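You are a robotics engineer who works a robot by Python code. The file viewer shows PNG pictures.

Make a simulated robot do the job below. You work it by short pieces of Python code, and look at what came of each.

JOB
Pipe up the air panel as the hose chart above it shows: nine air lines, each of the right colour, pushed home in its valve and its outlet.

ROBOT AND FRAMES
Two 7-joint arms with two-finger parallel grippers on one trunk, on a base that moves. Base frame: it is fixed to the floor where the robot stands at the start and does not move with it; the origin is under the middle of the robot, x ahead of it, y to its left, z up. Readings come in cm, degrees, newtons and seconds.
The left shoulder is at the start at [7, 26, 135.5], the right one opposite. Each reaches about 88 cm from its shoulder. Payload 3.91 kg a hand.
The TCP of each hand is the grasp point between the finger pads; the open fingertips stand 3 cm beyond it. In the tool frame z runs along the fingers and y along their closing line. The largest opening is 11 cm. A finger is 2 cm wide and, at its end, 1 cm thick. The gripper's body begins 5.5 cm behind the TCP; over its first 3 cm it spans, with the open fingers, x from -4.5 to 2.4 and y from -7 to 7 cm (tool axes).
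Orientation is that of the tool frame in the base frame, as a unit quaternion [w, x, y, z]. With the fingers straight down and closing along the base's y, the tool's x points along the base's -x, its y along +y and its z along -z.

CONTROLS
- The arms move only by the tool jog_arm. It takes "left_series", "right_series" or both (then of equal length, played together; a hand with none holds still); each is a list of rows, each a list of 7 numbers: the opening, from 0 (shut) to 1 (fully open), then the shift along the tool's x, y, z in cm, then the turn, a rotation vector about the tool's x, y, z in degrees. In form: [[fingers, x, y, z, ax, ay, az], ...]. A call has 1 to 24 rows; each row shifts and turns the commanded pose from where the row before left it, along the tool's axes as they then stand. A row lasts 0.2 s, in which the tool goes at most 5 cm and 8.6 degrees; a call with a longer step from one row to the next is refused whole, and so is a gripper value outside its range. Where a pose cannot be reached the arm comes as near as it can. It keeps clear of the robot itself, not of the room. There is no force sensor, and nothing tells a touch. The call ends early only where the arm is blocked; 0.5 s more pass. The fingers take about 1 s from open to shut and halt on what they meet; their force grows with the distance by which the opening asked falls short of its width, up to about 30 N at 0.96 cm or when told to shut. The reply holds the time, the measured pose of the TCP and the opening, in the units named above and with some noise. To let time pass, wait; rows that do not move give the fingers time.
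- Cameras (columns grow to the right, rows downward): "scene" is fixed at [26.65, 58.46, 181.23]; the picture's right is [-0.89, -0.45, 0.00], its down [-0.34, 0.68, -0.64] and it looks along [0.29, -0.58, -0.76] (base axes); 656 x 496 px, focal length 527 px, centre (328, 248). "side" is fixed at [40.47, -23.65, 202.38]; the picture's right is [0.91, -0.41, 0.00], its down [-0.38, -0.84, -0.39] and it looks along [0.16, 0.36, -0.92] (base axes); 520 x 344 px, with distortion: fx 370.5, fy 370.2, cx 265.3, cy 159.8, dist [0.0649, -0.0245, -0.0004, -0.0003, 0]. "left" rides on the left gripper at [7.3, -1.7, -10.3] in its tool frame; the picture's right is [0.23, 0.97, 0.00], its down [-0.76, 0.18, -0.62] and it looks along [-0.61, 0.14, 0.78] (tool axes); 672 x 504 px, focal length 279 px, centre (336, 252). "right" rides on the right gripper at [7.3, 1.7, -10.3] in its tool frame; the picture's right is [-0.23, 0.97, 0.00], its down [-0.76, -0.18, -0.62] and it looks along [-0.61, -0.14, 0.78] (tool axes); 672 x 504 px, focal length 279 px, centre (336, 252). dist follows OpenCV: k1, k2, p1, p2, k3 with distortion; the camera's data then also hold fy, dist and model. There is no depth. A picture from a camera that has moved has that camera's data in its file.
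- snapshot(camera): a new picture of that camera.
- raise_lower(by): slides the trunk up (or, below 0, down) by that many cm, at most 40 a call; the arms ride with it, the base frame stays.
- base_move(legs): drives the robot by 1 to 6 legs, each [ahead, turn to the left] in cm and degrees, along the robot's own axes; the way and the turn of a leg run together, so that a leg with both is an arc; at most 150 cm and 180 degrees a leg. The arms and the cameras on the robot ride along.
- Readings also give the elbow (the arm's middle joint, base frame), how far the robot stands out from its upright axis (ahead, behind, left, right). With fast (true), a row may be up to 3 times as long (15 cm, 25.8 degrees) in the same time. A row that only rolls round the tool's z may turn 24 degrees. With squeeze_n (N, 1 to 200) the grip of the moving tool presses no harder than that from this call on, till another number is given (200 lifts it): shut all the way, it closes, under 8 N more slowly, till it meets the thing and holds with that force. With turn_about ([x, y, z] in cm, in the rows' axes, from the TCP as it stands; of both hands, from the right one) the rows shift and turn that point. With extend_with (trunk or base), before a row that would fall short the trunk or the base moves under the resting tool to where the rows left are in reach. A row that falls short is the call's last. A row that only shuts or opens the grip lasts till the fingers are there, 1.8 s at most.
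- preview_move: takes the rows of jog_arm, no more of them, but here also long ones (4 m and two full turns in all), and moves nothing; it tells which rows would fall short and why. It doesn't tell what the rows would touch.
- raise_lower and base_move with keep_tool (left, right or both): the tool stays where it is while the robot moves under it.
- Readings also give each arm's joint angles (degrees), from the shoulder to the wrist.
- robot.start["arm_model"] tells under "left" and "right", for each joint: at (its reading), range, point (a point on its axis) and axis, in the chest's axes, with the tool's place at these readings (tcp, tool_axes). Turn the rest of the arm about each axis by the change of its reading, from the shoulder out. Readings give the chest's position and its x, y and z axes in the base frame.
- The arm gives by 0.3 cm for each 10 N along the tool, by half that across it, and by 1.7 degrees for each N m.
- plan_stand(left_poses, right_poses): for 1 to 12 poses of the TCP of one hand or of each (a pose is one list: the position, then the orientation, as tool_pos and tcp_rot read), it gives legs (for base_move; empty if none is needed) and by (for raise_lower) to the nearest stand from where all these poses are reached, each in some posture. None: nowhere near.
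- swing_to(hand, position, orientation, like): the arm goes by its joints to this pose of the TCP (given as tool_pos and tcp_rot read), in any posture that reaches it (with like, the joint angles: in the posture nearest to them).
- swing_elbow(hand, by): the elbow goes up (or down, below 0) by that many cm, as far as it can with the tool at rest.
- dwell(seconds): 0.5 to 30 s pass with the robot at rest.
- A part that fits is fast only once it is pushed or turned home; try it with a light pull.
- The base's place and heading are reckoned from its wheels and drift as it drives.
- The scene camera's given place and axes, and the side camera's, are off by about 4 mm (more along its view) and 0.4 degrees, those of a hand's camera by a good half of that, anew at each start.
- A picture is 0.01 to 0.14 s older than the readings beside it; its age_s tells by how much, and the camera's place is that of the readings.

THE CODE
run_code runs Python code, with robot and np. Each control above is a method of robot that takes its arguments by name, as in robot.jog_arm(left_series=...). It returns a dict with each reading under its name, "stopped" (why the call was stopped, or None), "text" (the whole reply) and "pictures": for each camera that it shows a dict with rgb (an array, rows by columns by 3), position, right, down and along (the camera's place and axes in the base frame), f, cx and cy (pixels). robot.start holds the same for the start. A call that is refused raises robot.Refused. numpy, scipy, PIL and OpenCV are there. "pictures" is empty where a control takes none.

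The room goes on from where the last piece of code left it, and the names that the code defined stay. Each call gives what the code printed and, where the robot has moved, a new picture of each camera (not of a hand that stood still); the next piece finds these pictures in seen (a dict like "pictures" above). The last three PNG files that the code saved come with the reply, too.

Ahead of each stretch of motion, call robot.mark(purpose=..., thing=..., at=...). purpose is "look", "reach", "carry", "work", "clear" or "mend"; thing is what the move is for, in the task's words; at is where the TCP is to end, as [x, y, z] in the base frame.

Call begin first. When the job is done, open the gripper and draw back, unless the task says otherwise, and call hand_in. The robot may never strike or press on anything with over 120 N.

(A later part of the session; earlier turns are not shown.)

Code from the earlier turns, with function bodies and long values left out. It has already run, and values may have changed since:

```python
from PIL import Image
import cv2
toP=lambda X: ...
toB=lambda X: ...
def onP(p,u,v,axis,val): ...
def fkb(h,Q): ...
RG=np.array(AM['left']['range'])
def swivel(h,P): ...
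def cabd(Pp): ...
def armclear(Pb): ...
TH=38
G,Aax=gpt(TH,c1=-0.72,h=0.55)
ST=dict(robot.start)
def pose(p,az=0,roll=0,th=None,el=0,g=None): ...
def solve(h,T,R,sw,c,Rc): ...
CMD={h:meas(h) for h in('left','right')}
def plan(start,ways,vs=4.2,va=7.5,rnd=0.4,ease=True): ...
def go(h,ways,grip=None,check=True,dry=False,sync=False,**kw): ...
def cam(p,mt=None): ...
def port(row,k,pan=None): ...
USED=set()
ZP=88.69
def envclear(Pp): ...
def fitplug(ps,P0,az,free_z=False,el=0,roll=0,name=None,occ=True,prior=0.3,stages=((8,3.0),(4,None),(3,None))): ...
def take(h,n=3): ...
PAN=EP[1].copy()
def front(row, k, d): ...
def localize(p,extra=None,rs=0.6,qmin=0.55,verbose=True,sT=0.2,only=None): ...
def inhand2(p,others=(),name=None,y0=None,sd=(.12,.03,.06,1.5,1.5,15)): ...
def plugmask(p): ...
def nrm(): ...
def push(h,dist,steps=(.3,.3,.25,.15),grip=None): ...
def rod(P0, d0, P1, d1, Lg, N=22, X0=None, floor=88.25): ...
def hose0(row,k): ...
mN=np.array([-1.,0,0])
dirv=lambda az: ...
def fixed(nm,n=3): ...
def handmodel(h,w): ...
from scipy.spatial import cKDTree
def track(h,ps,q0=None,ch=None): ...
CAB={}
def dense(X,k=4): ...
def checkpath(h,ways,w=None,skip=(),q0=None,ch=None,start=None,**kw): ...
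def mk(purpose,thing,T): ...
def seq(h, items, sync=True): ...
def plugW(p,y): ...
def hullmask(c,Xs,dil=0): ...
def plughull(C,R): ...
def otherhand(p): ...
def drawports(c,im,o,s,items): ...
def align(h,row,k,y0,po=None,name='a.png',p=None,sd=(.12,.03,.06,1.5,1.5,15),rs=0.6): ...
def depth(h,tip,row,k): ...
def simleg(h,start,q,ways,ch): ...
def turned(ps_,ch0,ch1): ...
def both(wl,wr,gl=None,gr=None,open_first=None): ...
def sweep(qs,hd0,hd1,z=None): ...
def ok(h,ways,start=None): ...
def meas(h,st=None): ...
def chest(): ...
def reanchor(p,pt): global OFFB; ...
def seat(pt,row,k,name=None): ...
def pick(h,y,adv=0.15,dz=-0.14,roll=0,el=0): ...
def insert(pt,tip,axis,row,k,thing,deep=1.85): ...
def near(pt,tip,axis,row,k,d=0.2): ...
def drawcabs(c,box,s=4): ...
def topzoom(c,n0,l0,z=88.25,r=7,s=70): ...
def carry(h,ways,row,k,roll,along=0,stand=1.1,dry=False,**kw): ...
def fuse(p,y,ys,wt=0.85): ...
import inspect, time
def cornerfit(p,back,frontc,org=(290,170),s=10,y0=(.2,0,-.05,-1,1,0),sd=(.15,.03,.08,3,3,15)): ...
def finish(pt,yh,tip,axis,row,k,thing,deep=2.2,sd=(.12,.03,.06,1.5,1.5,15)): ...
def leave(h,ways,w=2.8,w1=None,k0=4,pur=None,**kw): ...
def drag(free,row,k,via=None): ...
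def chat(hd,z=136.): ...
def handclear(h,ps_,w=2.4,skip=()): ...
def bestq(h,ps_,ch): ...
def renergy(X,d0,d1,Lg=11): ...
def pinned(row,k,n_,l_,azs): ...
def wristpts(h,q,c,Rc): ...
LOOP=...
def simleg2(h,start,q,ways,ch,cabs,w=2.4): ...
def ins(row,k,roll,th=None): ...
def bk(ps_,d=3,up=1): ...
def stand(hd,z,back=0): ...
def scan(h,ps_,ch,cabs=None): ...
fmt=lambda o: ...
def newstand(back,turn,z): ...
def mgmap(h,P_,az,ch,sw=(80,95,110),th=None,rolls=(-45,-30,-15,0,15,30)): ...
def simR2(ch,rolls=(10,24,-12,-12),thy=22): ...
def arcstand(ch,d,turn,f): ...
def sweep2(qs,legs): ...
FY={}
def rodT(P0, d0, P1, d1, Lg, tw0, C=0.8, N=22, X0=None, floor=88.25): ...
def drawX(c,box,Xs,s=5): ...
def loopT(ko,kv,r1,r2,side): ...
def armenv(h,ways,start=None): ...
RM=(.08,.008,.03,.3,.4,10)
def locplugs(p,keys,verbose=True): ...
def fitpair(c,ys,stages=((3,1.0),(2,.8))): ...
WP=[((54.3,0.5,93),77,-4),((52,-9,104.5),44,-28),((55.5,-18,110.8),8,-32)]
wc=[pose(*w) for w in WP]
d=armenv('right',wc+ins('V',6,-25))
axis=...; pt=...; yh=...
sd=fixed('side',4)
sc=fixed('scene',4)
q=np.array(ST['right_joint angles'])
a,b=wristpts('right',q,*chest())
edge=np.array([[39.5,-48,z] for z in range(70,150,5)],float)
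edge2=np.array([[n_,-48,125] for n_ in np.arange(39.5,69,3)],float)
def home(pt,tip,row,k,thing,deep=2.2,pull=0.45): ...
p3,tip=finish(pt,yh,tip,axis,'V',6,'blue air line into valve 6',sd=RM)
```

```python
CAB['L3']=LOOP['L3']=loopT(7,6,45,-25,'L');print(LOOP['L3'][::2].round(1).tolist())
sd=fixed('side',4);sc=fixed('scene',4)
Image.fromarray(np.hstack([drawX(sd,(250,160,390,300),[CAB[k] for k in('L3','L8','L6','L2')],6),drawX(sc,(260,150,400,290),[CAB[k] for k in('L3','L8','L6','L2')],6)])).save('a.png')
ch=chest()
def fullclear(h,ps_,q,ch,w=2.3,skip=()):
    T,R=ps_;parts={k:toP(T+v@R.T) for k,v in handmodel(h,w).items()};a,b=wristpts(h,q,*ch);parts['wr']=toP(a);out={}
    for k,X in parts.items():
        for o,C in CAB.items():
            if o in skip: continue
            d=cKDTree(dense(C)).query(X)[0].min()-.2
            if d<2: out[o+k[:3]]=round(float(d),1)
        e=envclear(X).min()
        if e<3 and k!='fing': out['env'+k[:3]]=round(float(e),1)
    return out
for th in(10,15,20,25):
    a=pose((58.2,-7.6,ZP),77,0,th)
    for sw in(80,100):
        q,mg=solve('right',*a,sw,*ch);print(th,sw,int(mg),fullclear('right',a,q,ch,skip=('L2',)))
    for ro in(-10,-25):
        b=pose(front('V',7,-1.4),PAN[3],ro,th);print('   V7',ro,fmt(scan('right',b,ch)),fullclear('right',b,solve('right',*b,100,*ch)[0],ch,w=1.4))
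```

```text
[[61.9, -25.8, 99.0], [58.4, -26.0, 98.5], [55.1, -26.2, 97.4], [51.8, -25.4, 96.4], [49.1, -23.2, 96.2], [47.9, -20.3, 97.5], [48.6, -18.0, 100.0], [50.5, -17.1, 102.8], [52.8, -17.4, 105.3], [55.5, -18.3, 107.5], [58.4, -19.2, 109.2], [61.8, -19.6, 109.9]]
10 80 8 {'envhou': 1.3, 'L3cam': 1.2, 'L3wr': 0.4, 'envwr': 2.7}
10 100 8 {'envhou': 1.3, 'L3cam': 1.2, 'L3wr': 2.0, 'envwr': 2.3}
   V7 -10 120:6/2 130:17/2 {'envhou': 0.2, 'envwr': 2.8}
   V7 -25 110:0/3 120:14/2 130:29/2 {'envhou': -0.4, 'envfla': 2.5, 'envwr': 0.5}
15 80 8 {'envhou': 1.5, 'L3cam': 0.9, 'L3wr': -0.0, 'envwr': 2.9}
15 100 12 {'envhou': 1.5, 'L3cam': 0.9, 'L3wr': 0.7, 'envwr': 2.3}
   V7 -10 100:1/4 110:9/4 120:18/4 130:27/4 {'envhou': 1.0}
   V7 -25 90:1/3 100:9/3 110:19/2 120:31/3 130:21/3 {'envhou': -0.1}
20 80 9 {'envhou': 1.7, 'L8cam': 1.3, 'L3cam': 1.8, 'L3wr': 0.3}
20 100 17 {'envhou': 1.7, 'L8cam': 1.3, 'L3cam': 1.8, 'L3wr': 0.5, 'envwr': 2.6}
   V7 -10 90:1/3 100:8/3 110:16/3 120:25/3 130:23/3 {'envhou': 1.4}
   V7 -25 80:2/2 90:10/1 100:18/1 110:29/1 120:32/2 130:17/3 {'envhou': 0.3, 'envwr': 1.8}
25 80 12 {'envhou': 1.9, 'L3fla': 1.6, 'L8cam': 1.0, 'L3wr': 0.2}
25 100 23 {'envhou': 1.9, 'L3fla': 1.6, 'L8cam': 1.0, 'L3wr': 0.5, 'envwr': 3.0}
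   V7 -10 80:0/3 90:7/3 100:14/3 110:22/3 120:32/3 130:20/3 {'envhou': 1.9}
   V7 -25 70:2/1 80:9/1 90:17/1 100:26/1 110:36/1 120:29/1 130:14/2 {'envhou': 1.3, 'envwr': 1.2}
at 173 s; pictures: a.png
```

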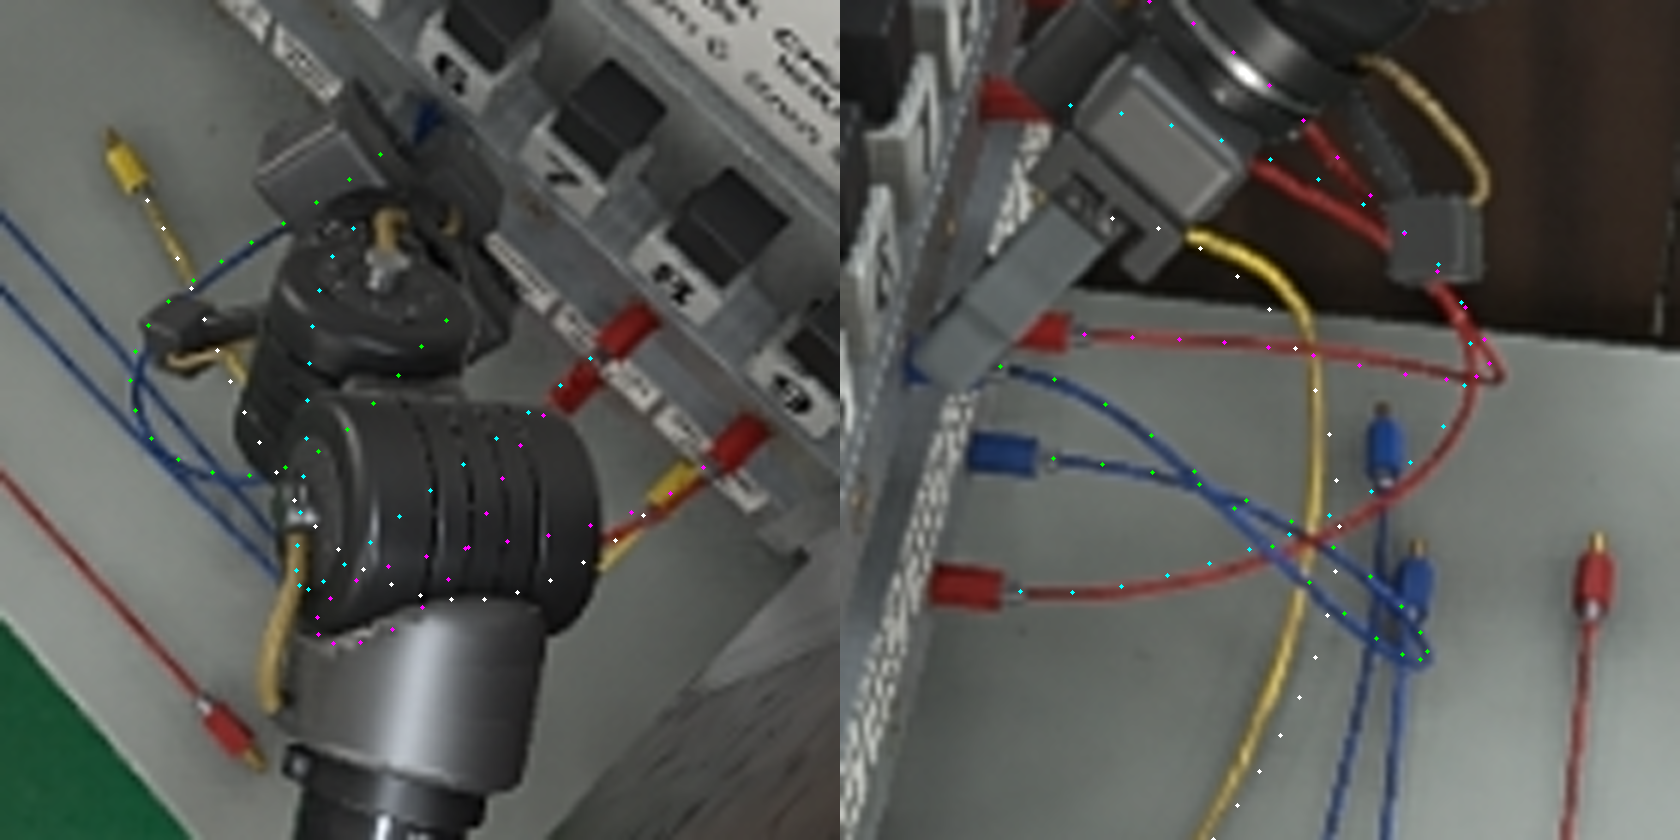

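```python
def sdcyl(X,c,a,r,hl):
    d=X-c;z=d@a;rho=np.linalg.norm(d-z[:,None]*a,axis=1);u=np.c_[rho-r,np.abs(z)-hl];return np.linalg.norm(np.maximum(u,0),axis=1)+np.minimum(u.max(1),0)
def sdbox(X,c,R,hf):
    u=np.abs((X-c)@R)-np.array(hf);return np.linalg.norm(np.maximum(u,0),axis=1)+np.minimum(u.max(1),0)
def sdarm(h,ps_,q,ch,X,w=2.3):
    X=toB(X);T,R=ps_;t,r,P,A=fkb(h,np.array(q,float)[None]);P=P[0]@ch[1].T+ch[0];A=A[0]@ch[1].T;f=P[3]-P[4];L=np.linalg.norm(f);f/=L;s=1 if h=='right' else -1
    Rc=np.array([[-.23*s,.97,0],[-.76,-.18*s,-.62],[-.61,-.14*s,.78]]).T;cc=np.array([7.3,1.7*s,-10.3])-1.15*Rc[:,2];b0=np.array([7.3,1.7*s,-11.]);b1=np.array([3.5,0,-14]);bd=(b1-b0)/np.linalg.norm(b1-b0)
    return dict(j6=sdcyl(X,P[5],A[5],3.8,4.6),j5=sdcyl(X,P[4],A[4],4.0,4.8),fore=sdcyl(X,P[4]+L/2*f,f,4.0,L/2),elb=sdcyl(X,P[3],A[3],5.,5.8),fla=sdcyl(X,T-13.5*R[:,2],R[:,2],3.7,3.2),
      hou=np.minimum(sdbox(X,T+R@[0,0,-7.9],R,(2.4,5.3,2.4)),sdbox(X,T+R@[-3.4,0,-8.7],R,(1.1,2.2,1.8))),cam=np.minimum(sdbox(X,T+R@cc,R@Rc,(1.7,1.7,1.5)),sdcyl(X,T+R@(b0+b1)/2,R@bd,.9,2.6)),
      fin=np.minimum(*[sdbox(X,T+R@[0,sg*(w/2+.65),-1.25],R,(1,.65,4.25)) for sg in(1,-1)]))
def pen(h,ps_,q,ch,w=2.3,skip=(),lim=1.5):
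    out={}
    obs={k:(dense(C),.19) for k,C in CAB.items() if k not in skip};obs.update({'%s%d'%u:(port(*u)+np.outer(np.linspace(-3,-.3,7),[1,0,0]),.7) for u in USED if u not in skip})
    for o,(X,r) in obs.items():
        for k,d in sdarm(h,ps_,q,ch,X,w).items():
            if d.min()-r<lim: out[o+k]=round(float(d.min()-r),1)
    return out
t_,r_,P,A=fkb('right',np.array(ST['right_joint angles'])[None]);T,R=meas('right');print('j6 centre in tool',R.T@(P[0,5]@ch[1].T+ch[0]-T),'j5',np.linalg.norm(P[0,4]-P[0,5]))
for th in(12,17,22,27,32):
  for ro in(0,8):
    a=pose((58.2,-7.6,ZP),77,ro,th)
    for sw in(85,105):
        q,mg=solve('right',*a,sw,*ch);print(th,ro,sw,int(mg),int(q[3]),pen('right',a,q,ch,skip=('L2',)))
```

```text
j6 centre in tool [  0.09   0.02 -19.05] j5 7.762641303061741
12 0 85 8 29 {'L3j5': 0.6, 'L3cam': 1.0, 'V6j5': 0.3}
12 0 105 11 33 {'L3cam': 1.0}
12 8 85 13 52 {'L3cam': 0.3}
12 8 105 22 56 {'L3j6': 1.5, 'L3cam': 0.3}
17 0 85 9 36 {'L3j6': 0.5, 'L3j5': 0.1, 'V6j5': 0.7}
17 0 105 16 42 {'L3j6': -0.5}
17 8 85 17 56 {'L3j6': 0.7, 'L3fla': 1.5, 'L3cam': 0.6}
17 8 105 27 60 {'L3j6': -0.1, 'L3fla': 1.5, 'L3cam': 0.6}
22 0 85 12 41 {'L8cam': 1.5, 'L3j6': -1.3, 'L3j5': 1.3, 'L3fla': 0.5, 'V6j6': 0.7}
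22 0 105 23 48 {'L8cam': 1.5, 'L3j6': -1.9, 'L3fla': 0.5}
22 8 85 21 59 {'L3j6': -0.6, 'L3fla': -0.0}
22 8 105 33 63 {'L3j6': -1.1, 'L3fla': -0.0}
27 0 85 16 45 {'L8cam': 1.1, 'L3j6': -2.9, 'L3fla': -0.1, 'V6j6': 0.2}
27 0 105 29 52 {'L8cam': 1.1, 'L3j6': -3.3, 'L3fla': -0.1, 'V6j6': 0.5}
27 8 85 26 61 {'L3j6': -1.8, 'L3fla': -0.6, 'L3cam': 1.4}
27 8 105 39 65 {'L3j6': -2.0, 'L3fla': -0.6, 'L3cam': 1.4}
32 0 85 19 48 {'L8cam': 0.8, 'L3j6': -3.5, 'L3fla': -0.3, 'V6j6': 1.2, 'O6hou': 1.4}
32 0 105 35 55 {'L8cam': 0.8, 'L3j6': -3.7, 'L3fla': -0.3, 'V6j6': 0.5, 'O6hou': 1.4}
32 8 85 30 62 {'L3j6': -3.0, 'L3fla': -0.9, 'L3cam': 1.3}
32 8 105 43 67 {'L3j6': -2.8, 'L3fla': -0.9, 'L3cam': 1.3}
at 173 s; pictures: none, as the robot has not moved
```

```python
p=take('right',5);pt=localize(p,plugmask(p),verbose=False);c=cam(pt)
Image.fromarray(cv2.resize(p['rgb'][20:300,392:672].astype(np.uint8),None,fx=4,fy=4,interpolation=cv2.INTER_CUBIC)).save('a.png')
for nm,pts in(('5',[(419,203),(478,162),(519,205),(458,254)]),('4',[(493,151),(570,98),(614,138),(535,192)])):
    for n_ in(64.4,64.9,65.4):
        X=np.array([onP(c,u,v,0,n_) for u,v in pts]);print(nm,n_,'centre l %.2f width %.2f z %.1f..%.1f'%(X[:,1].mean(),X[1,1]-X[0,1],X[0,2],X[2,2]))
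Image.fromarray(cv2.resize(sc['rgb'][220:400,170:290].astype(np.uint8),None,fx=6,fy=6,interpolation=cv2.INTER_CUBIC)).save('b.png')
```

```text
5 64.4 centre l -14.00 width 3.83 z 112.4..115.4
5 64.9 centre l -13.77 width 3.96 z 112.2..115.4
5 65.4 centre l -13.54 width 4.09 z 112.1..115.4
4 64.4 centre l -8.63 width 4.90 z 112.3..115.3
4 64.9 centre l -8.22 width 5.06 z 112.2..115.3
4 65.4 centre l -7.81 width 5.23 z 112.1..115.3
at 173 s; pictures: a.png, b.png
```

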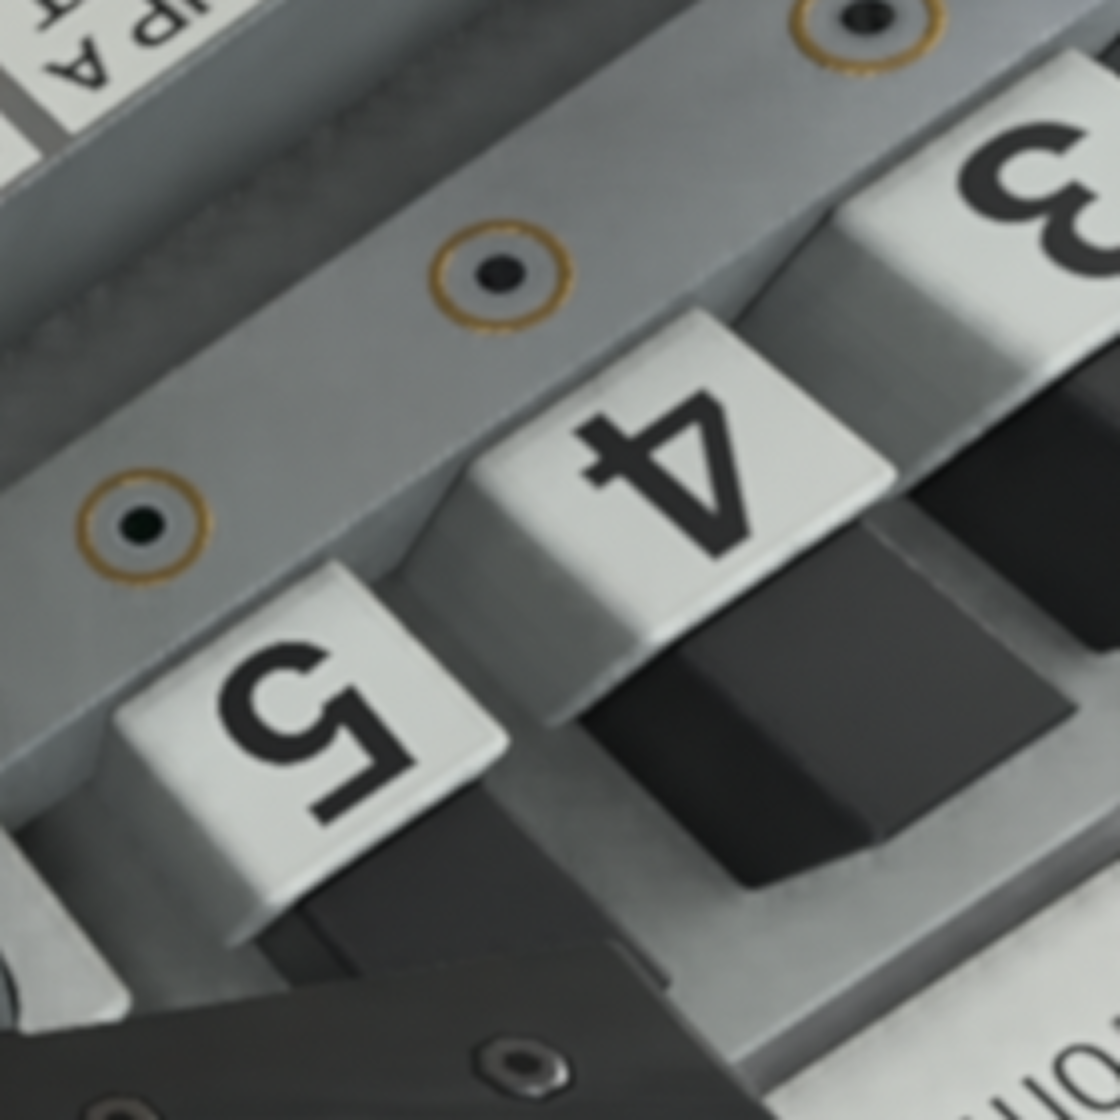

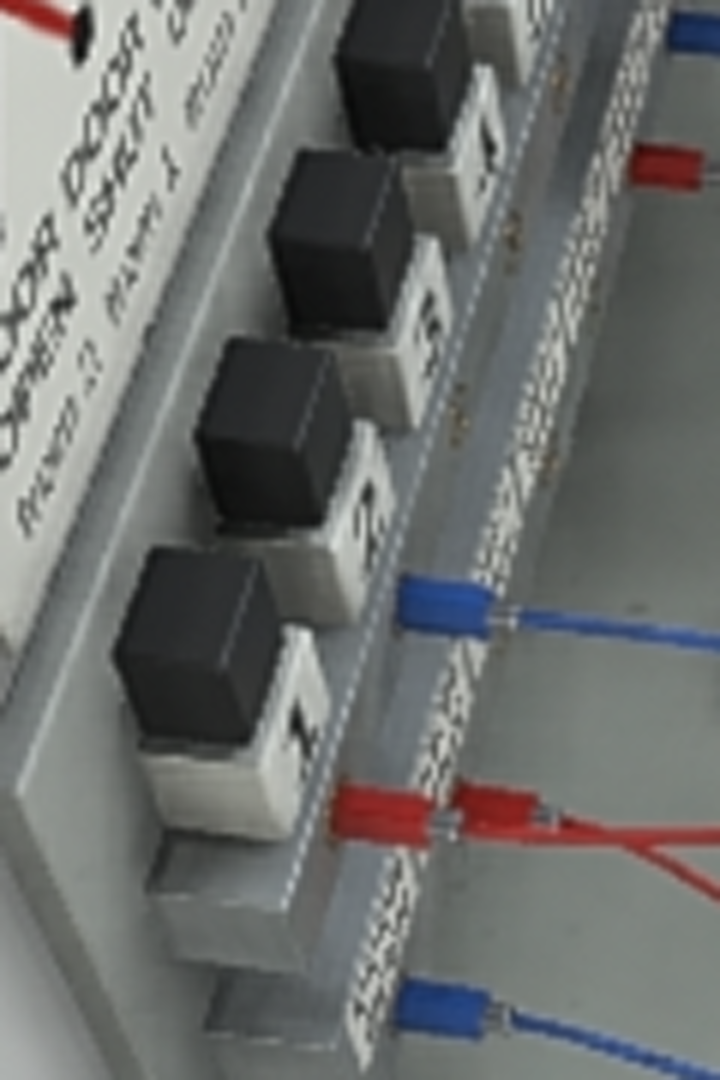

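```python
def setgrip(th):
    global TH,G,Aax
    TH=th;G=np.array([0.09,0,3.01]) if th==38 else np.array([0.,0,2.95]);Aax=np.array([-np.cos(np.radians(th)),0,np.sin(np.radians(th))])
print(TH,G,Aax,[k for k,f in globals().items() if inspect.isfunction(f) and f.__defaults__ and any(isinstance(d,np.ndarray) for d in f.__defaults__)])
def envclear(Pp):
    def box(lo,hi):
        d=np.maximum(np.array(lo)-Pp,Pp-np.array(hi));return np.linalg.norm(np.maximum(d,0),axis=-1)+np.minimum(d.max(-1),0)
    y=np.radians(PAN[3]);Pp=np.array(Pp,float).copy();Pp[...,0]+=(Pp[...,1]-PAN[1])*y-(PAN[0]-64.8);Pp[...,1]-=PAN[1]+13.4
    return np.minimum.reduce([68.3-Pp[...,0],box((37.9,-45.5,86),(70,18.5,88.04)),box((64.8,-42,97.3),(70,15,112)),box((65.2,-42,112),(70,15,115.6)),box((65.7,-42,115),(70,15,119.5)),box((39.5,-110,0),(90,-48,220))])
def simpath(h,ways,start=None,q0=None,ch=None,w=2.3,skip=(),lim=1.2,step=1):
    ch=ch or chest();ps,_=plan(start or meas(h),ways);Q=track(h,ps,q0,ch);hm=handmodel(h,w);mg=np.minimum(Q-RG[:,0],RG[:,1]-Q);P=fkb(h,Q)[2];sw=swivel(h,P)
    for i,((T,R),q) in enumerate(zip(ps,Q)):
        X=np.concatenate([toP(T+v@R.T) for k,v in hm.items() if k!='fing']);e1=envclear(X).min();e2=envclear(toP(np.concatenate(wristpts(h,q,*ch)))).min()
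        if i%step==0 or i==len(ps)-1: print('  ',toP(T+R@G).round(1),'mg %d(j%d) sw %d hand %.1f arm %.1f'%(mg[i].min(),mg[i].argmin()+1,sw[i],e1,e2),pen(h,(T,R),q,ch,w,skip,lim))
    return ps[-1],Q[-1]
setgrip(20)
w1=[bk(CMD['right'],3,.8),pose((56,-11,112.5),25,-22,32),pose((56,-3,103),60,-4,22),pose((57.8,-4,94),76,4),pose((58.2,-7.3,90.7),77,5)]
pe,q=simpath('right',w1+[pose((58.2,-7.7,ZP),77,5)],start=CMD['right'],skip=('L2',))
WP=[((58.3,-4.6,91),73,4),((52,-4.8,93),50,0),((42,-10,95),45,-10),((40,-21,101),35,-28,None,10),((43,-26.5,110),14,-30,None,12),((54,-26,112),3,-24,None,5)]
wc=[pose(*w) for w in WP]
for z in(135,141):
    print(z);c_=chest();c_[0][2]=z;simpath('right',wc+ins('V',7,-20),start=pe,q0=track('right',[pe],q,c_)[-1],ch=c_,w=1.4,skip=('L2',))
```

```text
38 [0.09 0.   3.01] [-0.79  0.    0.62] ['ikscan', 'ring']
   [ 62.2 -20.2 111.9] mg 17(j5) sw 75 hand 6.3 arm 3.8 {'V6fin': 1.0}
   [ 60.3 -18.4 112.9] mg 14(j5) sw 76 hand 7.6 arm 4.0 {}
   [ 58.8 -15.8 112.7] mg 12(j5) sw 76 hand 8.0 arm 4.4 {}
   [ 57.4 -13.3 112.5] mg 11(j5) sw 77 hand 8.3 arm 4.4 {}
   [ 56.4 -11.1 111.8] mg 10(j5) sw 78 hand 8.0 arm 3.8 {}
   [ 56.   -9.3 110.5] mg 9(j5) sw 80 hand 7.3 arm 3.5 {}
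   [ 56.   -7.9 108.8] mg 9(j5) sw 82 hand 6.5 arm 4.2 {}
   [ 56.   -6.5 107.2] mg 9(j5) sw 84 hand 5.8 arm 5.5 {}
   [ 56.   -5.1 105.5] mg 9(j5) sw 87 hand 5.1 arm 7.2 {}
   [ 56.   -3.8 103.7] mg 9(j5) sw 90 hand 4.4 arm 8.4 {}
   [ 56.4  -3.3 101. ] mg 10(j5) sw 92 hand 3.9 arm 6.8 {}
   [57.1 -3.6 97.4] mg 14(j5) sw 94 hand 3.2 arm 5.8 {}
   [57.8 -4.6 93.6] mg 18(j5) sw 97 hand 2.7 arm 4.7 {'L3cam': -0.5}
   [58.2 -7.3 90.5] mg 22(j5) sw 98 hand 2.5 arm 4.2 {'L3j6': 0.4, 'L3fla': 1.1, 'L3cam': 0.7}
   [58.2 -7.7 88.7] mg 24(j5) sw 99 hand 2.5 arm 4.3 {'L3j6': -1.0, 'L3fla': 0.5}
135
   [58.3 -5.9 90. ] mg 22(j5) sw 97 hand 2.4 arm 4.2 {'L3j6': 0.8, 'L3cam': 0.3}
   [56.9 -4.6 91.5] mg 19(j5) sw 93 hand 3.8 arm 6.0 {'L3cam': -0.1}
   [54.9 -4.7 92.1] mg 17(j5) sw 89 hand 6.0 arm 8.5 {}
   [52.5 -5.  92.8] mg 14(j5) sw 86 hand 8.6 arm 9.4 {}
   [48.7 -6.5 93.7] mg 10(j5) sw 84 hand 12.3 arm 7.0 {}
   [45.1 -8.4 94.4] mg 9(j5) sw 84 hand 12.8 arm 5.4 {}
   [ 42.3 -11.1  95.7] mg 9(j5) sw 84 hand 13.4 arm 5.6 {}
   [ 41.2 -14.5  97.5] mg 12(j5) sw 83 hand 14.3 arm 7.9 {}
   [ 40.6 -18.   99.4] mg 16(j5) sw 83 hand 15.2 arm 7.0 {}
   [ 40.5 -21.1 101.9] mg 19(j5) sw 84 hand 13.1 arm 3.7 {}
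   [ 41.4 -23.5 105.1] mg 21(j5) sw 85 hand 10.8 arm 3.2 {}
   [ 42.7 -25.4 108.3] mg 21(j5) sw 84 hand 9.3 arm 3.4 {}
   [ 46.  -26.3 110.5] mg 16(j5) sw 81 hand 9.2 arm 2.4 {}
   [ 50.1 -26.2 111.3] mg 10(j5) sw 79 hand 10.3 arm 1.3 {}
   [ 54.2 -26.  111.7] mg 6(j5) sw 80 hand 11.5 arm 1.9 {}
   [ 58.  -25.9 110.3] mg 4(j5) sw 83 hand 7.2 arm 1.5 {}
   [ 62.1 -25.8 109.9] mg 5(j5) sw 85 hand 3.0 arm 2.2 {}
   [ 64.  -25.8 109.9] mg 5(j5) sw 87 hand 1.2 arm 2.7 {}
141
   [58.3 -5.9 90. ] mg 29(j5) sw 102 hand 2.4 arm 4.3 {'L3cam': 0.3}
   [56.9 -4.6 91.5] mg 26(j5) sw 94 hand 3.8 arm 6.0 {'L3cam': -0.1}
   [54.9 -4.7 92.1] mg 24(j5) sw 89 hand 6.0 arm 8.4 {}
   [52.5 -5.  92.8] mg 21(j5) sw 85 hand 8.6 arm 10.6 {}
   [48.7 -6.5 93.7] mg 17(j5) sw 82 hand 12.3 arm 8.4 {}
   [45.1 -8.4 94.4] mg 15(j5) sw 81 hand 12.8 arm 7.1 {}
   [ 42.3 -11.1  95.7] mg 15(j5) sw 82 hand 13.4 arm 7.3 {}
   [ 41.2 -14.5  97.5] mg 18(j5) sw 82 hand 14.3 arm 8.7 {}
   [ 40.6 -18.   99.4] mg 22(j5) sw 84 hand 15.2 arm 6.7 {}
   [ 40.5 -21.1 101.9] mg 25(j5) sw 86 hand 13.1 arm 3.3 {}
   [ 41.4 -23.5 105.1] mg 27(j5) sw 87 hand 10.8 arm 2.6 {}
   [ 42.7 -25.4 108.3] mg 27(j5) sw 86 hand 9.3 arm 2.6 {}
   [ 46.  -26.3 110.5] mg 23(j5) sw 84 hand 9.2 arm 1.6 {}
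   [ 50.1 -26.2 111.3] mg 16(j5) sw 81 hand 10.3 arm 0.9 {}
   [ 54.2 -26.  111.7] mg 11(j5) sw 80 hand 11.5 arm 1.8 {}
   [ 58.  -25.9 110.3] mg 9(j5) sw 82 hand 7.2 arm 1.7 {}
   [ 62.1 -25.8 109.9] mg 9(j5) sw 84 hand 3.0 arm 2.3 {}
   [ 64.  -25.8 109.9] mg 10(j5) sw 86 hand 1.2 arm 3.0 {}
at 173 s; pictures: none, as the robot has not moved
```

```python
def brief(h,ways,start,q0,ch,w=1.4):
    ps,_=plan(start,ways);Q=track(h,ps,q0,ch);mg=np.minimum(Q-RG[:,0],RG[:,1]-Q);mg[:,3]=np.minimum(Q[:,3]-15,144-Q[:,3]);i=np.unravel_index(mg.argmin(),mg.shape)
    e=min(envclear(toP(np.concatenate(wristpts(h,q,*ch)))).min() for q in Q);err=np.abs(fkb(h,Q)[0]@ch[1].T+ch[0]-np.array([T for T,R in ps])).max()
    return ps[-1],Q[-1],'%d(j%d@%d/%d) c%.1f%s'%(mg.min(),i[1]+1,i[0],len(ps),e,' ERR' if err>.3 else '')
pe1,q1,s=brief('right',[pose((58.3,-4.6,91),73,4),pose((54,-4.6,92.5),52,0),pose((49.5,-6.5,94),46,-6)],pe,q,chest());print(s)
for back,turn in((5,0),(7,0),(7,3),(9,3),(9,6)):
  for z in(135,140):
    c_=arcstand(chest(),-back,turn,1);c_[0][2]=z;st=turned(pe1,chest(),c_);out=[]
    setgrip(20)
    for ro in(-8,-18):
        wc=[pose((40.5,-21,101),35,-22,None,10),pose((43.5,-26,110),14,ro-8,None,12),pose((54,-26,112),3,ro-3,None,5)]
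        a,qq,s=brief('right',wc+ins('V',7,ro),st,q1,c_);out.append('V7 %d: '%ro+s)
    setgrip(38);SW=np.array([80,95.])
    for nm,a in(('L4L',pose((51.3,5,ZP),90)),('L5L',pose((48.45,12,ZP),90))): out.append(nm+' '+fmt(scan('right',a,c_)))
    print(back,turn,z,' | '.join(out))
SW=np.arange(0,131,10.);setgrip(20)
```

```text
10(j5@5/6) c4.2
5 0 135 V7 -8: 2(j5@10/13) c5.6 | V7 -18: 5(j5@10/13) c2.8 | L4L 80:0/8 | L5L 80:14/10 95:18/10
5 0 140 V7 -8: 5(j5@9/13) c5.2 | V7 -18: 9(j5@10/13) c2.5 | L4L  | L5L 
7 0 135 V7 -8: 3(j5@9/13) c5.8 | V7 -18: 0(j4@12/13) c2.8 | L4L  | L5L 
7 0 140 V7 -8: 6(j5@9/13) c5.4 | V7 -18: 0(j4@12/13) c2.7 | L4L  | L5L 
7 3 135 V7 -8: 2(j5@10/14) c5.8 | V7 -18: 5(j5@11/14) c3.0 | L4L  | L5L 80:7/11 95:15/10
7 3 140 V7 -8: 5(j5@10/13) c5.6 | V7 -18: 9(j5@10/13) c2.5 | L4L  | L5L 
9 3 135 V7 -8: -2(j4@13/14) c5.9 | V7 -18: 0(j4@13/14) c3.0 | L4L  | L5L 
9 3 140 V7 -8: -3(j4@12/13) c5.7 | V7 -18: 0(j4@12/13) c2.5 | L4L  | L5L 
9 6 135 V7 -8: 2(j5@10/14) c6.0 | V7 -18: 5(j5@11/14) c2.8 | L4L  | L5L 80:1/11
9 6 140 V7 -8: 6(j5@10/14) c5.6 | V7 -18: 7(j4@13/14) c2.6 | L4L  | L5L
at 173 s; pictures: none, as the robot has not moved
```

```python
WP=[((58.3,-4.6,91),73,4),((53,-4.6,92.8),50,0),((42.5,-10,95),45,-10),((40.3,-20,101),36,-20,None,12),((43.5,-23.5,110),16,-20,None,16),((54,-25,112),4,-15,None,9)]
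wc=[pose(*w) for w in WP];ch=chest()
for a in wc[2:]+ins('V',7,-12): print(toP(a[0]+a[1]@G).round(),fmt(scan('right',a,ch)))
_=simpath('right',wc+ins('V',7,-12),start=pe,q0=q,w=1.4,skip=('L2',))
for P_,az in(((42.5,-10,95),45),((40.3,-20,101),36),((43.5,-23.5,110),16)):
    X=rod(hose0('O',9),mN,np.array(P_)-2*dirv(az),-dirv(az),11);print(P_,{k:round(float(cKDTree(dense(CAB[k])).query(dense(X))[0].min()),1) for k in('L3','L6','L8')},X[::3].round().astype(int).tolist())
print(ok('right',w1+[pose((58.2,-7.7,ZP),77,5)]+wc+ins('V',7,-12)))
```

```text
[ 42. -10.  95.] 80:4/5 90:13/4 100:20/3 110:19/4 120:18/3 130:14/3
[ 40. -20. 101.] 70:3/5 80:9/5 90:9/5 100:8/6 110:8/6 120:8/6 130:1/6
[ 44. -24. 110.] 70:0/7 80:0/7 90:0/7 100:0/7
[ 54. -25. 112.] 80:1/3 90:11/3 100:20/3 110:20/4 120:19/4 130:9/5
[ 59. -26. 110.] 90:2/2 100:11/2 110:20/3 120:28/3 130:18/4
[ 64. -26. 110.] 90:3/3 100:10/3 110:18/3 120:27/3 130:22/3
   [58.3 -5.9 90. ] mg 22(j5) sw 97 hand 2.4 arm 4.2 {'L3j6': 0.8, 'L3cam': 0.3}
   [57.1 -4.6 91.4] mg 20(j5) sw 93 hand 3.6 arm 5.7 {'L3cam': 0.1}
   [55.5 -4.6 92. ] mg 17(j5) sw 89 hand 5.4 arm 7.8 {}
   [53.4 -4.8 92.6] mg 15(j5) sw 87 hand 7.7 arm 9.9 {}
   [49.8 -6.3 93.5] mg 11(j5) sw 85 hand 11.3 arm 7.5 {}
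   [46.2 -8.1 94.2] mg 9(j5) sw 84 hand 12.7 arm 5.8 {}
   [ 43.2 -10.6  95.4] mg 9(j5) sw 84 hand 13.4 arm 5.3 {}
   [ 41.7 -13.7  97.2] mg 11(j5) sw 83 hand 14.5 arm 8.0 {}
   [ 41.  -17.   99.3] mg 15(j5) sw 83 hand 15.7 arm 8.2 {}
   [ 40.9 -20.  102.1] mg 19(j5) sw 84 hand 15.5 arm 6.3 {}
   [ 41.8 -21.7 105.4] mg 19(j4) sw 84 hand 14.2 arm 6.3 {}
   [ 43.3 -22.9 108.5] mg 17(j4) sw 83 hand 13.6 arm 6.6 {}
   [ 46.6 -23.9 110.5] mg 11(j5) sw 82 hand 13.5 arm 5.9 {}
   [ 50.6 -24.5 111.4] mg 6(j5) sw 81 hand 14.0 arm 5.3 {}
   [ 54.6 -25.1 111.6] mg 3(j5) sw 83 hand 11.8 arm 3.5 {}
   [ 58.1 -25.7 110.3] mg 2(j5) sw 87 hand 7.3 arm 2.8 {}
   [ 62.1 -25.8 109.9] mg 2(j5) sw 89 hand 3.1 arm 3.4 {}
   [ 64.  -25.8 109.9] mg 3(j5) sw 90 hand 1.3 arm 3.5 {}
(42.5, -10, 95) {'L3': 5.7, 'L6': 0.2, 'L8': 3.6} [[62, -38, 99], [57, -37, 98], [53, -34, 97], [49, -31, 95], [45, -27, 94], [42, -23, 94], [40, -18, 94], [40, -13, 95]]
(40.3, -20, 101) {'L3': 9.9, 'L6': 3.2, 'L8': 8.1} [[62, -38, 99], [57, -38, 98], [52, -37, 96], [47, -36, 95], [42, -34, 95], [38, -31, 96], [36, -27, 99], [37, -22, 101]]
(43.5, -23.5, 110) {'L3': 11.2, 'L6': 2.7, 'L8': 6.2} [[62, -38, 99], [57, -38, 98], [52, -37, 98], [47, -36, 98], [42, -34, 99], [39, -31, 102], [37, -28, 106], [40, -25, 110]]
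True
at 173 s; pictures: scene, side
```

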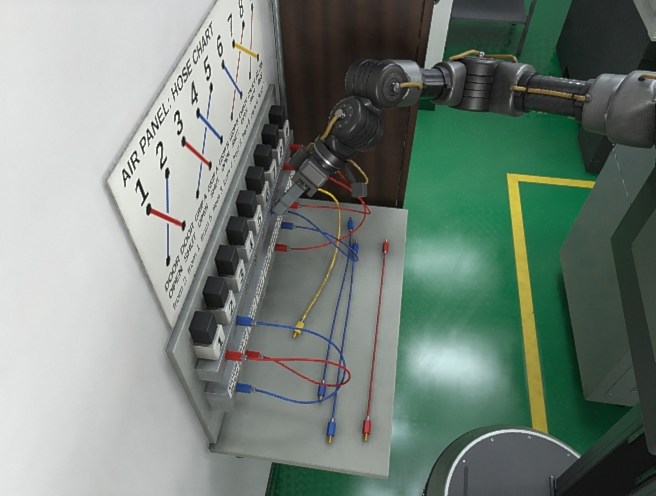

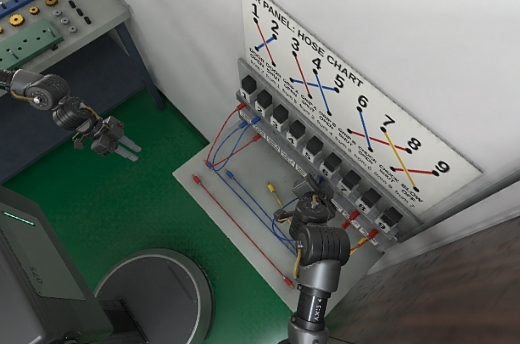

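```python
w1=[bk(CMD['right'],3,.8),pose((56,-11,112.5),25,-22,32),pose((56,-3,103),60,-4,22),pose((57.9,-3.8,93.3),76,3),pose((58.2,-7.1,90.7),77,5)]
assert ok('right',w1)
mk('reach','free end of the yellow air line',pose((58.2,-7.7,ZP),77,5)[0])
leave('right',w1,w=2.6,w1=2.3,k0=8)
p=take('right');sd=fixed('side',5);sc=fixed('scene',5)
y=fitplug([p],FY['L2L'][:3],77,name='a.png');yf=fitplug([p],y[:3],y[3],free_z=True,prior=3)
ys=fitplug([sc],FY['L2L'][:3],77);t=locplugs(p,['L2L','L4L','L5L','L7L'])
Image.fromarray(drawX(sc,(260,150,420,360),[CAB[k] for k in('L3','L8','L6')],5)).save('b.png')
```

```text
err [-0.06 -0.06 -0.21]
right grip pt [58.14 -7.16 90.49] axis [ 0.23  0.97 -0.  ] w 2.27 q [ 73.7  13.2 -93.2  60.1 -56.9  -2.7  53.2] sw [106.] elbow [ 35. -31. 124.] cab [9.6] chest z 134.93 t 176.9
plug [58.31 -7.71 88.69 77.08  0.    0.  ] rms 3.63
plug [58.59 -7.15 88.04 78.14  3.11 -2.73] rms 3.14
plug [58.19 -7.61 88.69 77.22  0.    0.  ] rms 12.21
plug [58.31 -7.71 88.69 77.08  0.    0.  ] rms 3.63
plug [51.46  4.84 88.69 90.68  0.    0.  ] rms 2.21
plug [48.45 12.   88.69 90.    0.    0.  ] rms 0.0
plug [42.43 10.39 88.69 90.09  0.    0.  ] rms 2.79
true - reading [-0.1   0.08  0.06] res [ 0.01 -0.01 -0.    0.01 -0.   -0.01 -0.04  0.01  0.04  0.03 -0.   -0.03]
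at 177 s; pictures: scene, right, side, a.png, b.png
```

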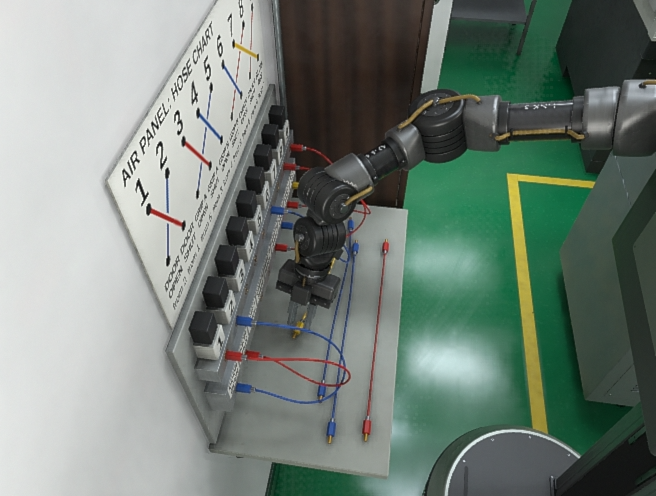

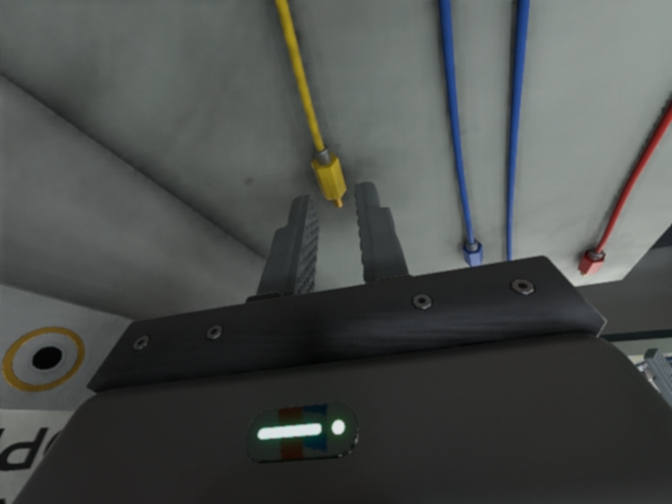

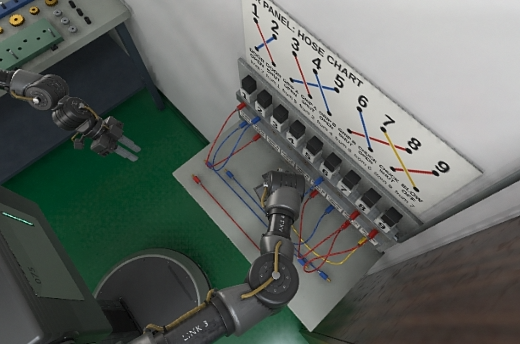

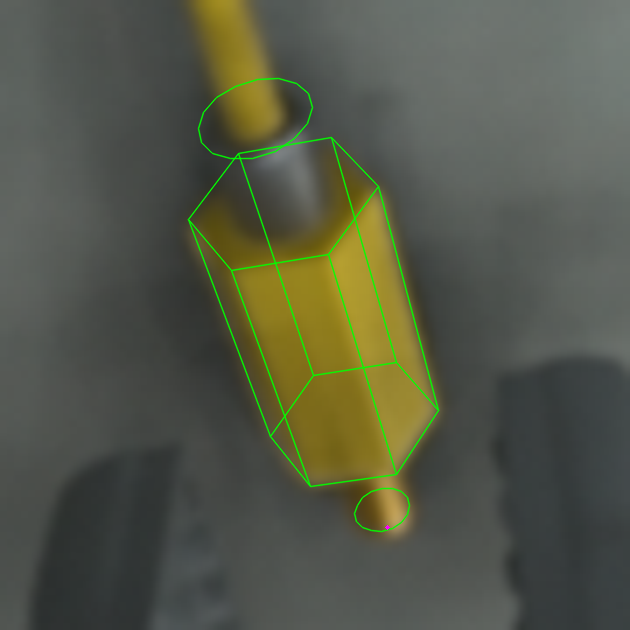

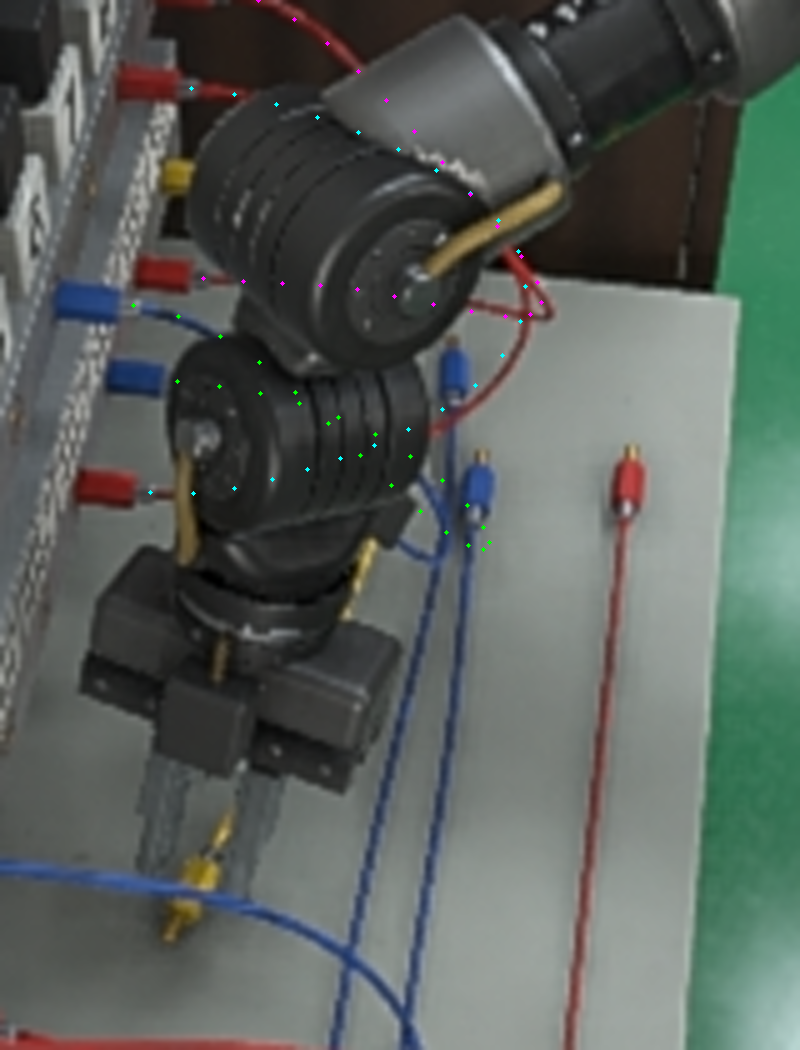

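```python
y=np.array([58.32,-7.66,88.63,77.1,0,0])
yh=pick('right',y,adv=-0.2,dz=0.0,roll=4)
```

```text
err [-0.04  0.03  0.24] deg [ 0.1  -0.18  0.19]
right grip pt [58.24 -7.82 88.88] axis [0.22 0.98 0.  ] w 1.34 q [ 72.4  12.7 -93.9  56.5 -55.6  -0.7  50.3] sw [107.] elbow [ 35. -31. 124.] cab [10.] chest z 134.92 t 178.5
  in hand [ 0.07  0.   -0.15 -0.88 -0.12  3.75] rms 2.32 tip(grip fr) [ 2.68 -0.04 -0.16] tip(panel) [58.87 -5.22 88.73]
at 179 s; pictures: scene, right, side, a.png
```

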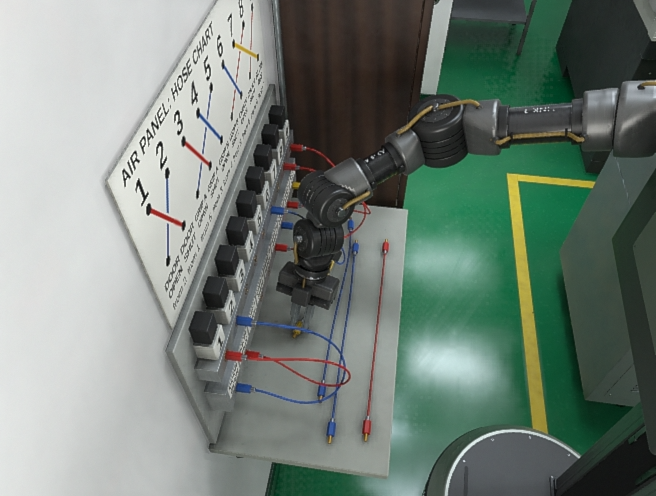

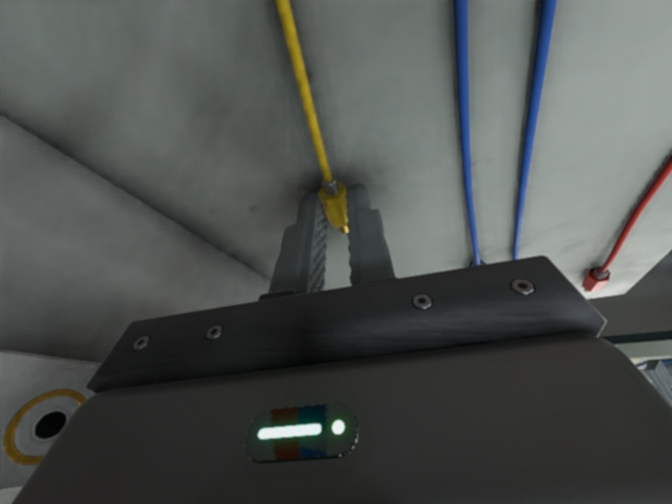

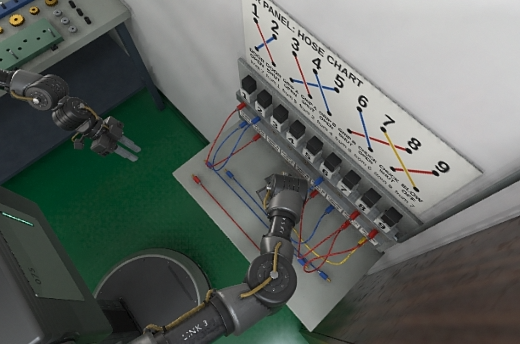

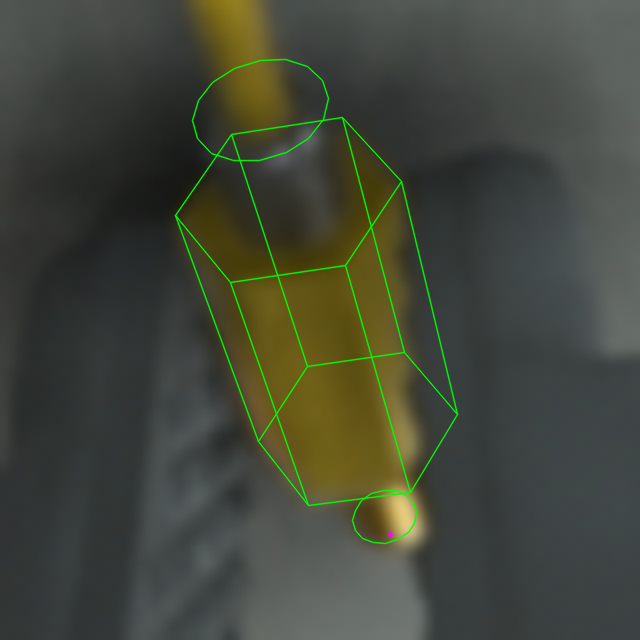

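```python
mk('mend','yellow plug: grip too shallow',pose((58.26,-7.8,88.6),77.1,4)[0])
T,R=CMD['right']
r=seq('right',[(None,1.8,1),((T+toB([0,0,-.3]),R),1.8,2),(None,0,1)],sync=False)
p=take('right');yh,tip,axis=inhand2(p,name='a.png',y0=[.12,0,0,0,0,3],sd=(.15,.03,.08,3,3,15))
```

```text
err [0.02 0.02 0.18] deg [-0.   -0.23  0.17]
right grip pt [58.3  -7.83 88.52] axis [0.22 0.98 0.  ] w 1.34 q [ 72.2  12.3 -94.   55.7 -55.3  -0.5  50. ] sw [107.] elbow [ 36. -30. 123.] cab [10.2] chest z 134.92 t 180.0
  in hand [ 0.26 -0.02 -0.08 -0.95  1.08  3.53] rms 2.03 tip(grip fr) [ 2.86 -0.06 -0.03] tip(panel) [58.99 -5.06 88.5 ]
at 180 s; pictures: scene, side, a.png
```

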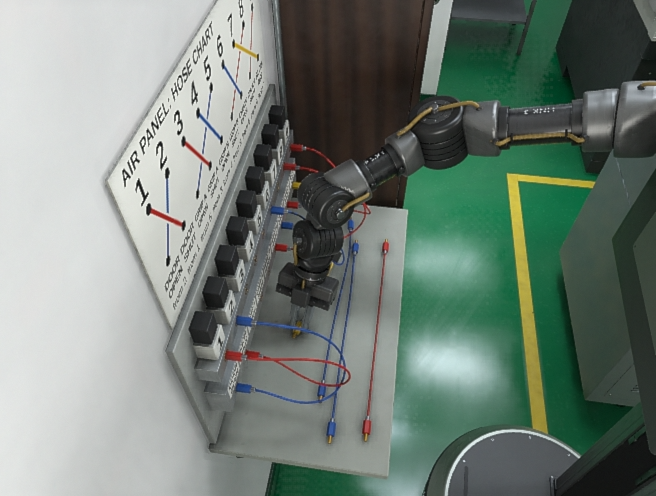

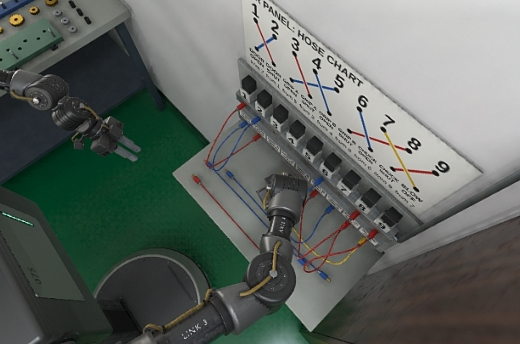

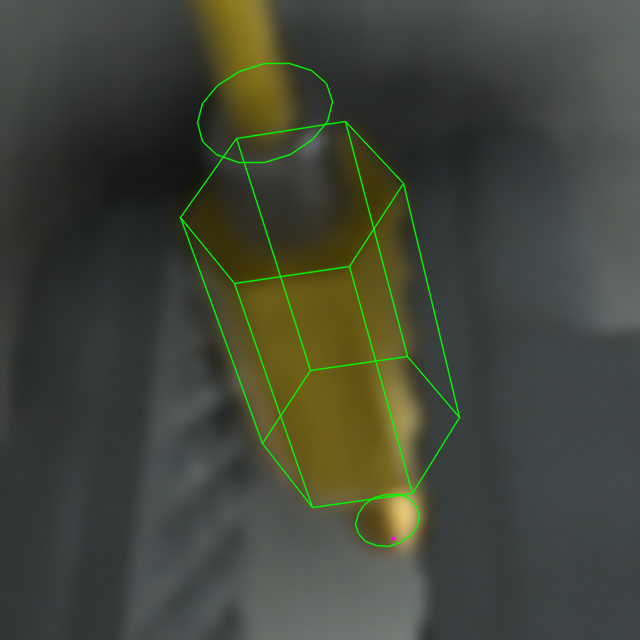

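```python
CAB.pop('L2',None)
mk('carry','yellow air line to valve 7',pose(front('V',7,1.3),PAN[3],-12)[0])
wa=[pose((58.5,-4.8,90.3),75,3),pose((54,-4.6,92.3),54,0)]
go('right',wa,sync=True)
sc=fixed('scene',4);sd=fixed('side',4);p=take('right');inhand2(p,y0=[.17,0,0,0,0,3],name='a.png')
Image.fromarray(np.hstack([drawX(sd,(250,160,390,300),[CAB[k] for k in('L3','L8','L6')],6),drawX(sc,(260,150,400,290),[CAB[k] for k in('L3','L8','L6')],6)])).save('b.png')
```

```text
err [ 0.01 -0.13 -0.06] deg [ 0.01 -0.05 -0.01]
right grip pt [54.01 -4.73 92.24] axis [0.59 0.81 0.  ] w 1.34 q [ 71.1  15.6 -86.1  76.4 -63.3 -17.1  86.2] sw [95.] elbow [ 35. -33. 123.] cab [8.3] chest z 134.91 t 181.4
  in hand [ 0.28 -0.01 -0.08 -0.05  0.59  0.91] rms 2.52 tip(grip fr) [ 2.88 -0.01 -0.05] tip(panel) [55.72 -2.41 92.19]
at 182 s; pictures: scene, right, side, a.png, b.png
```

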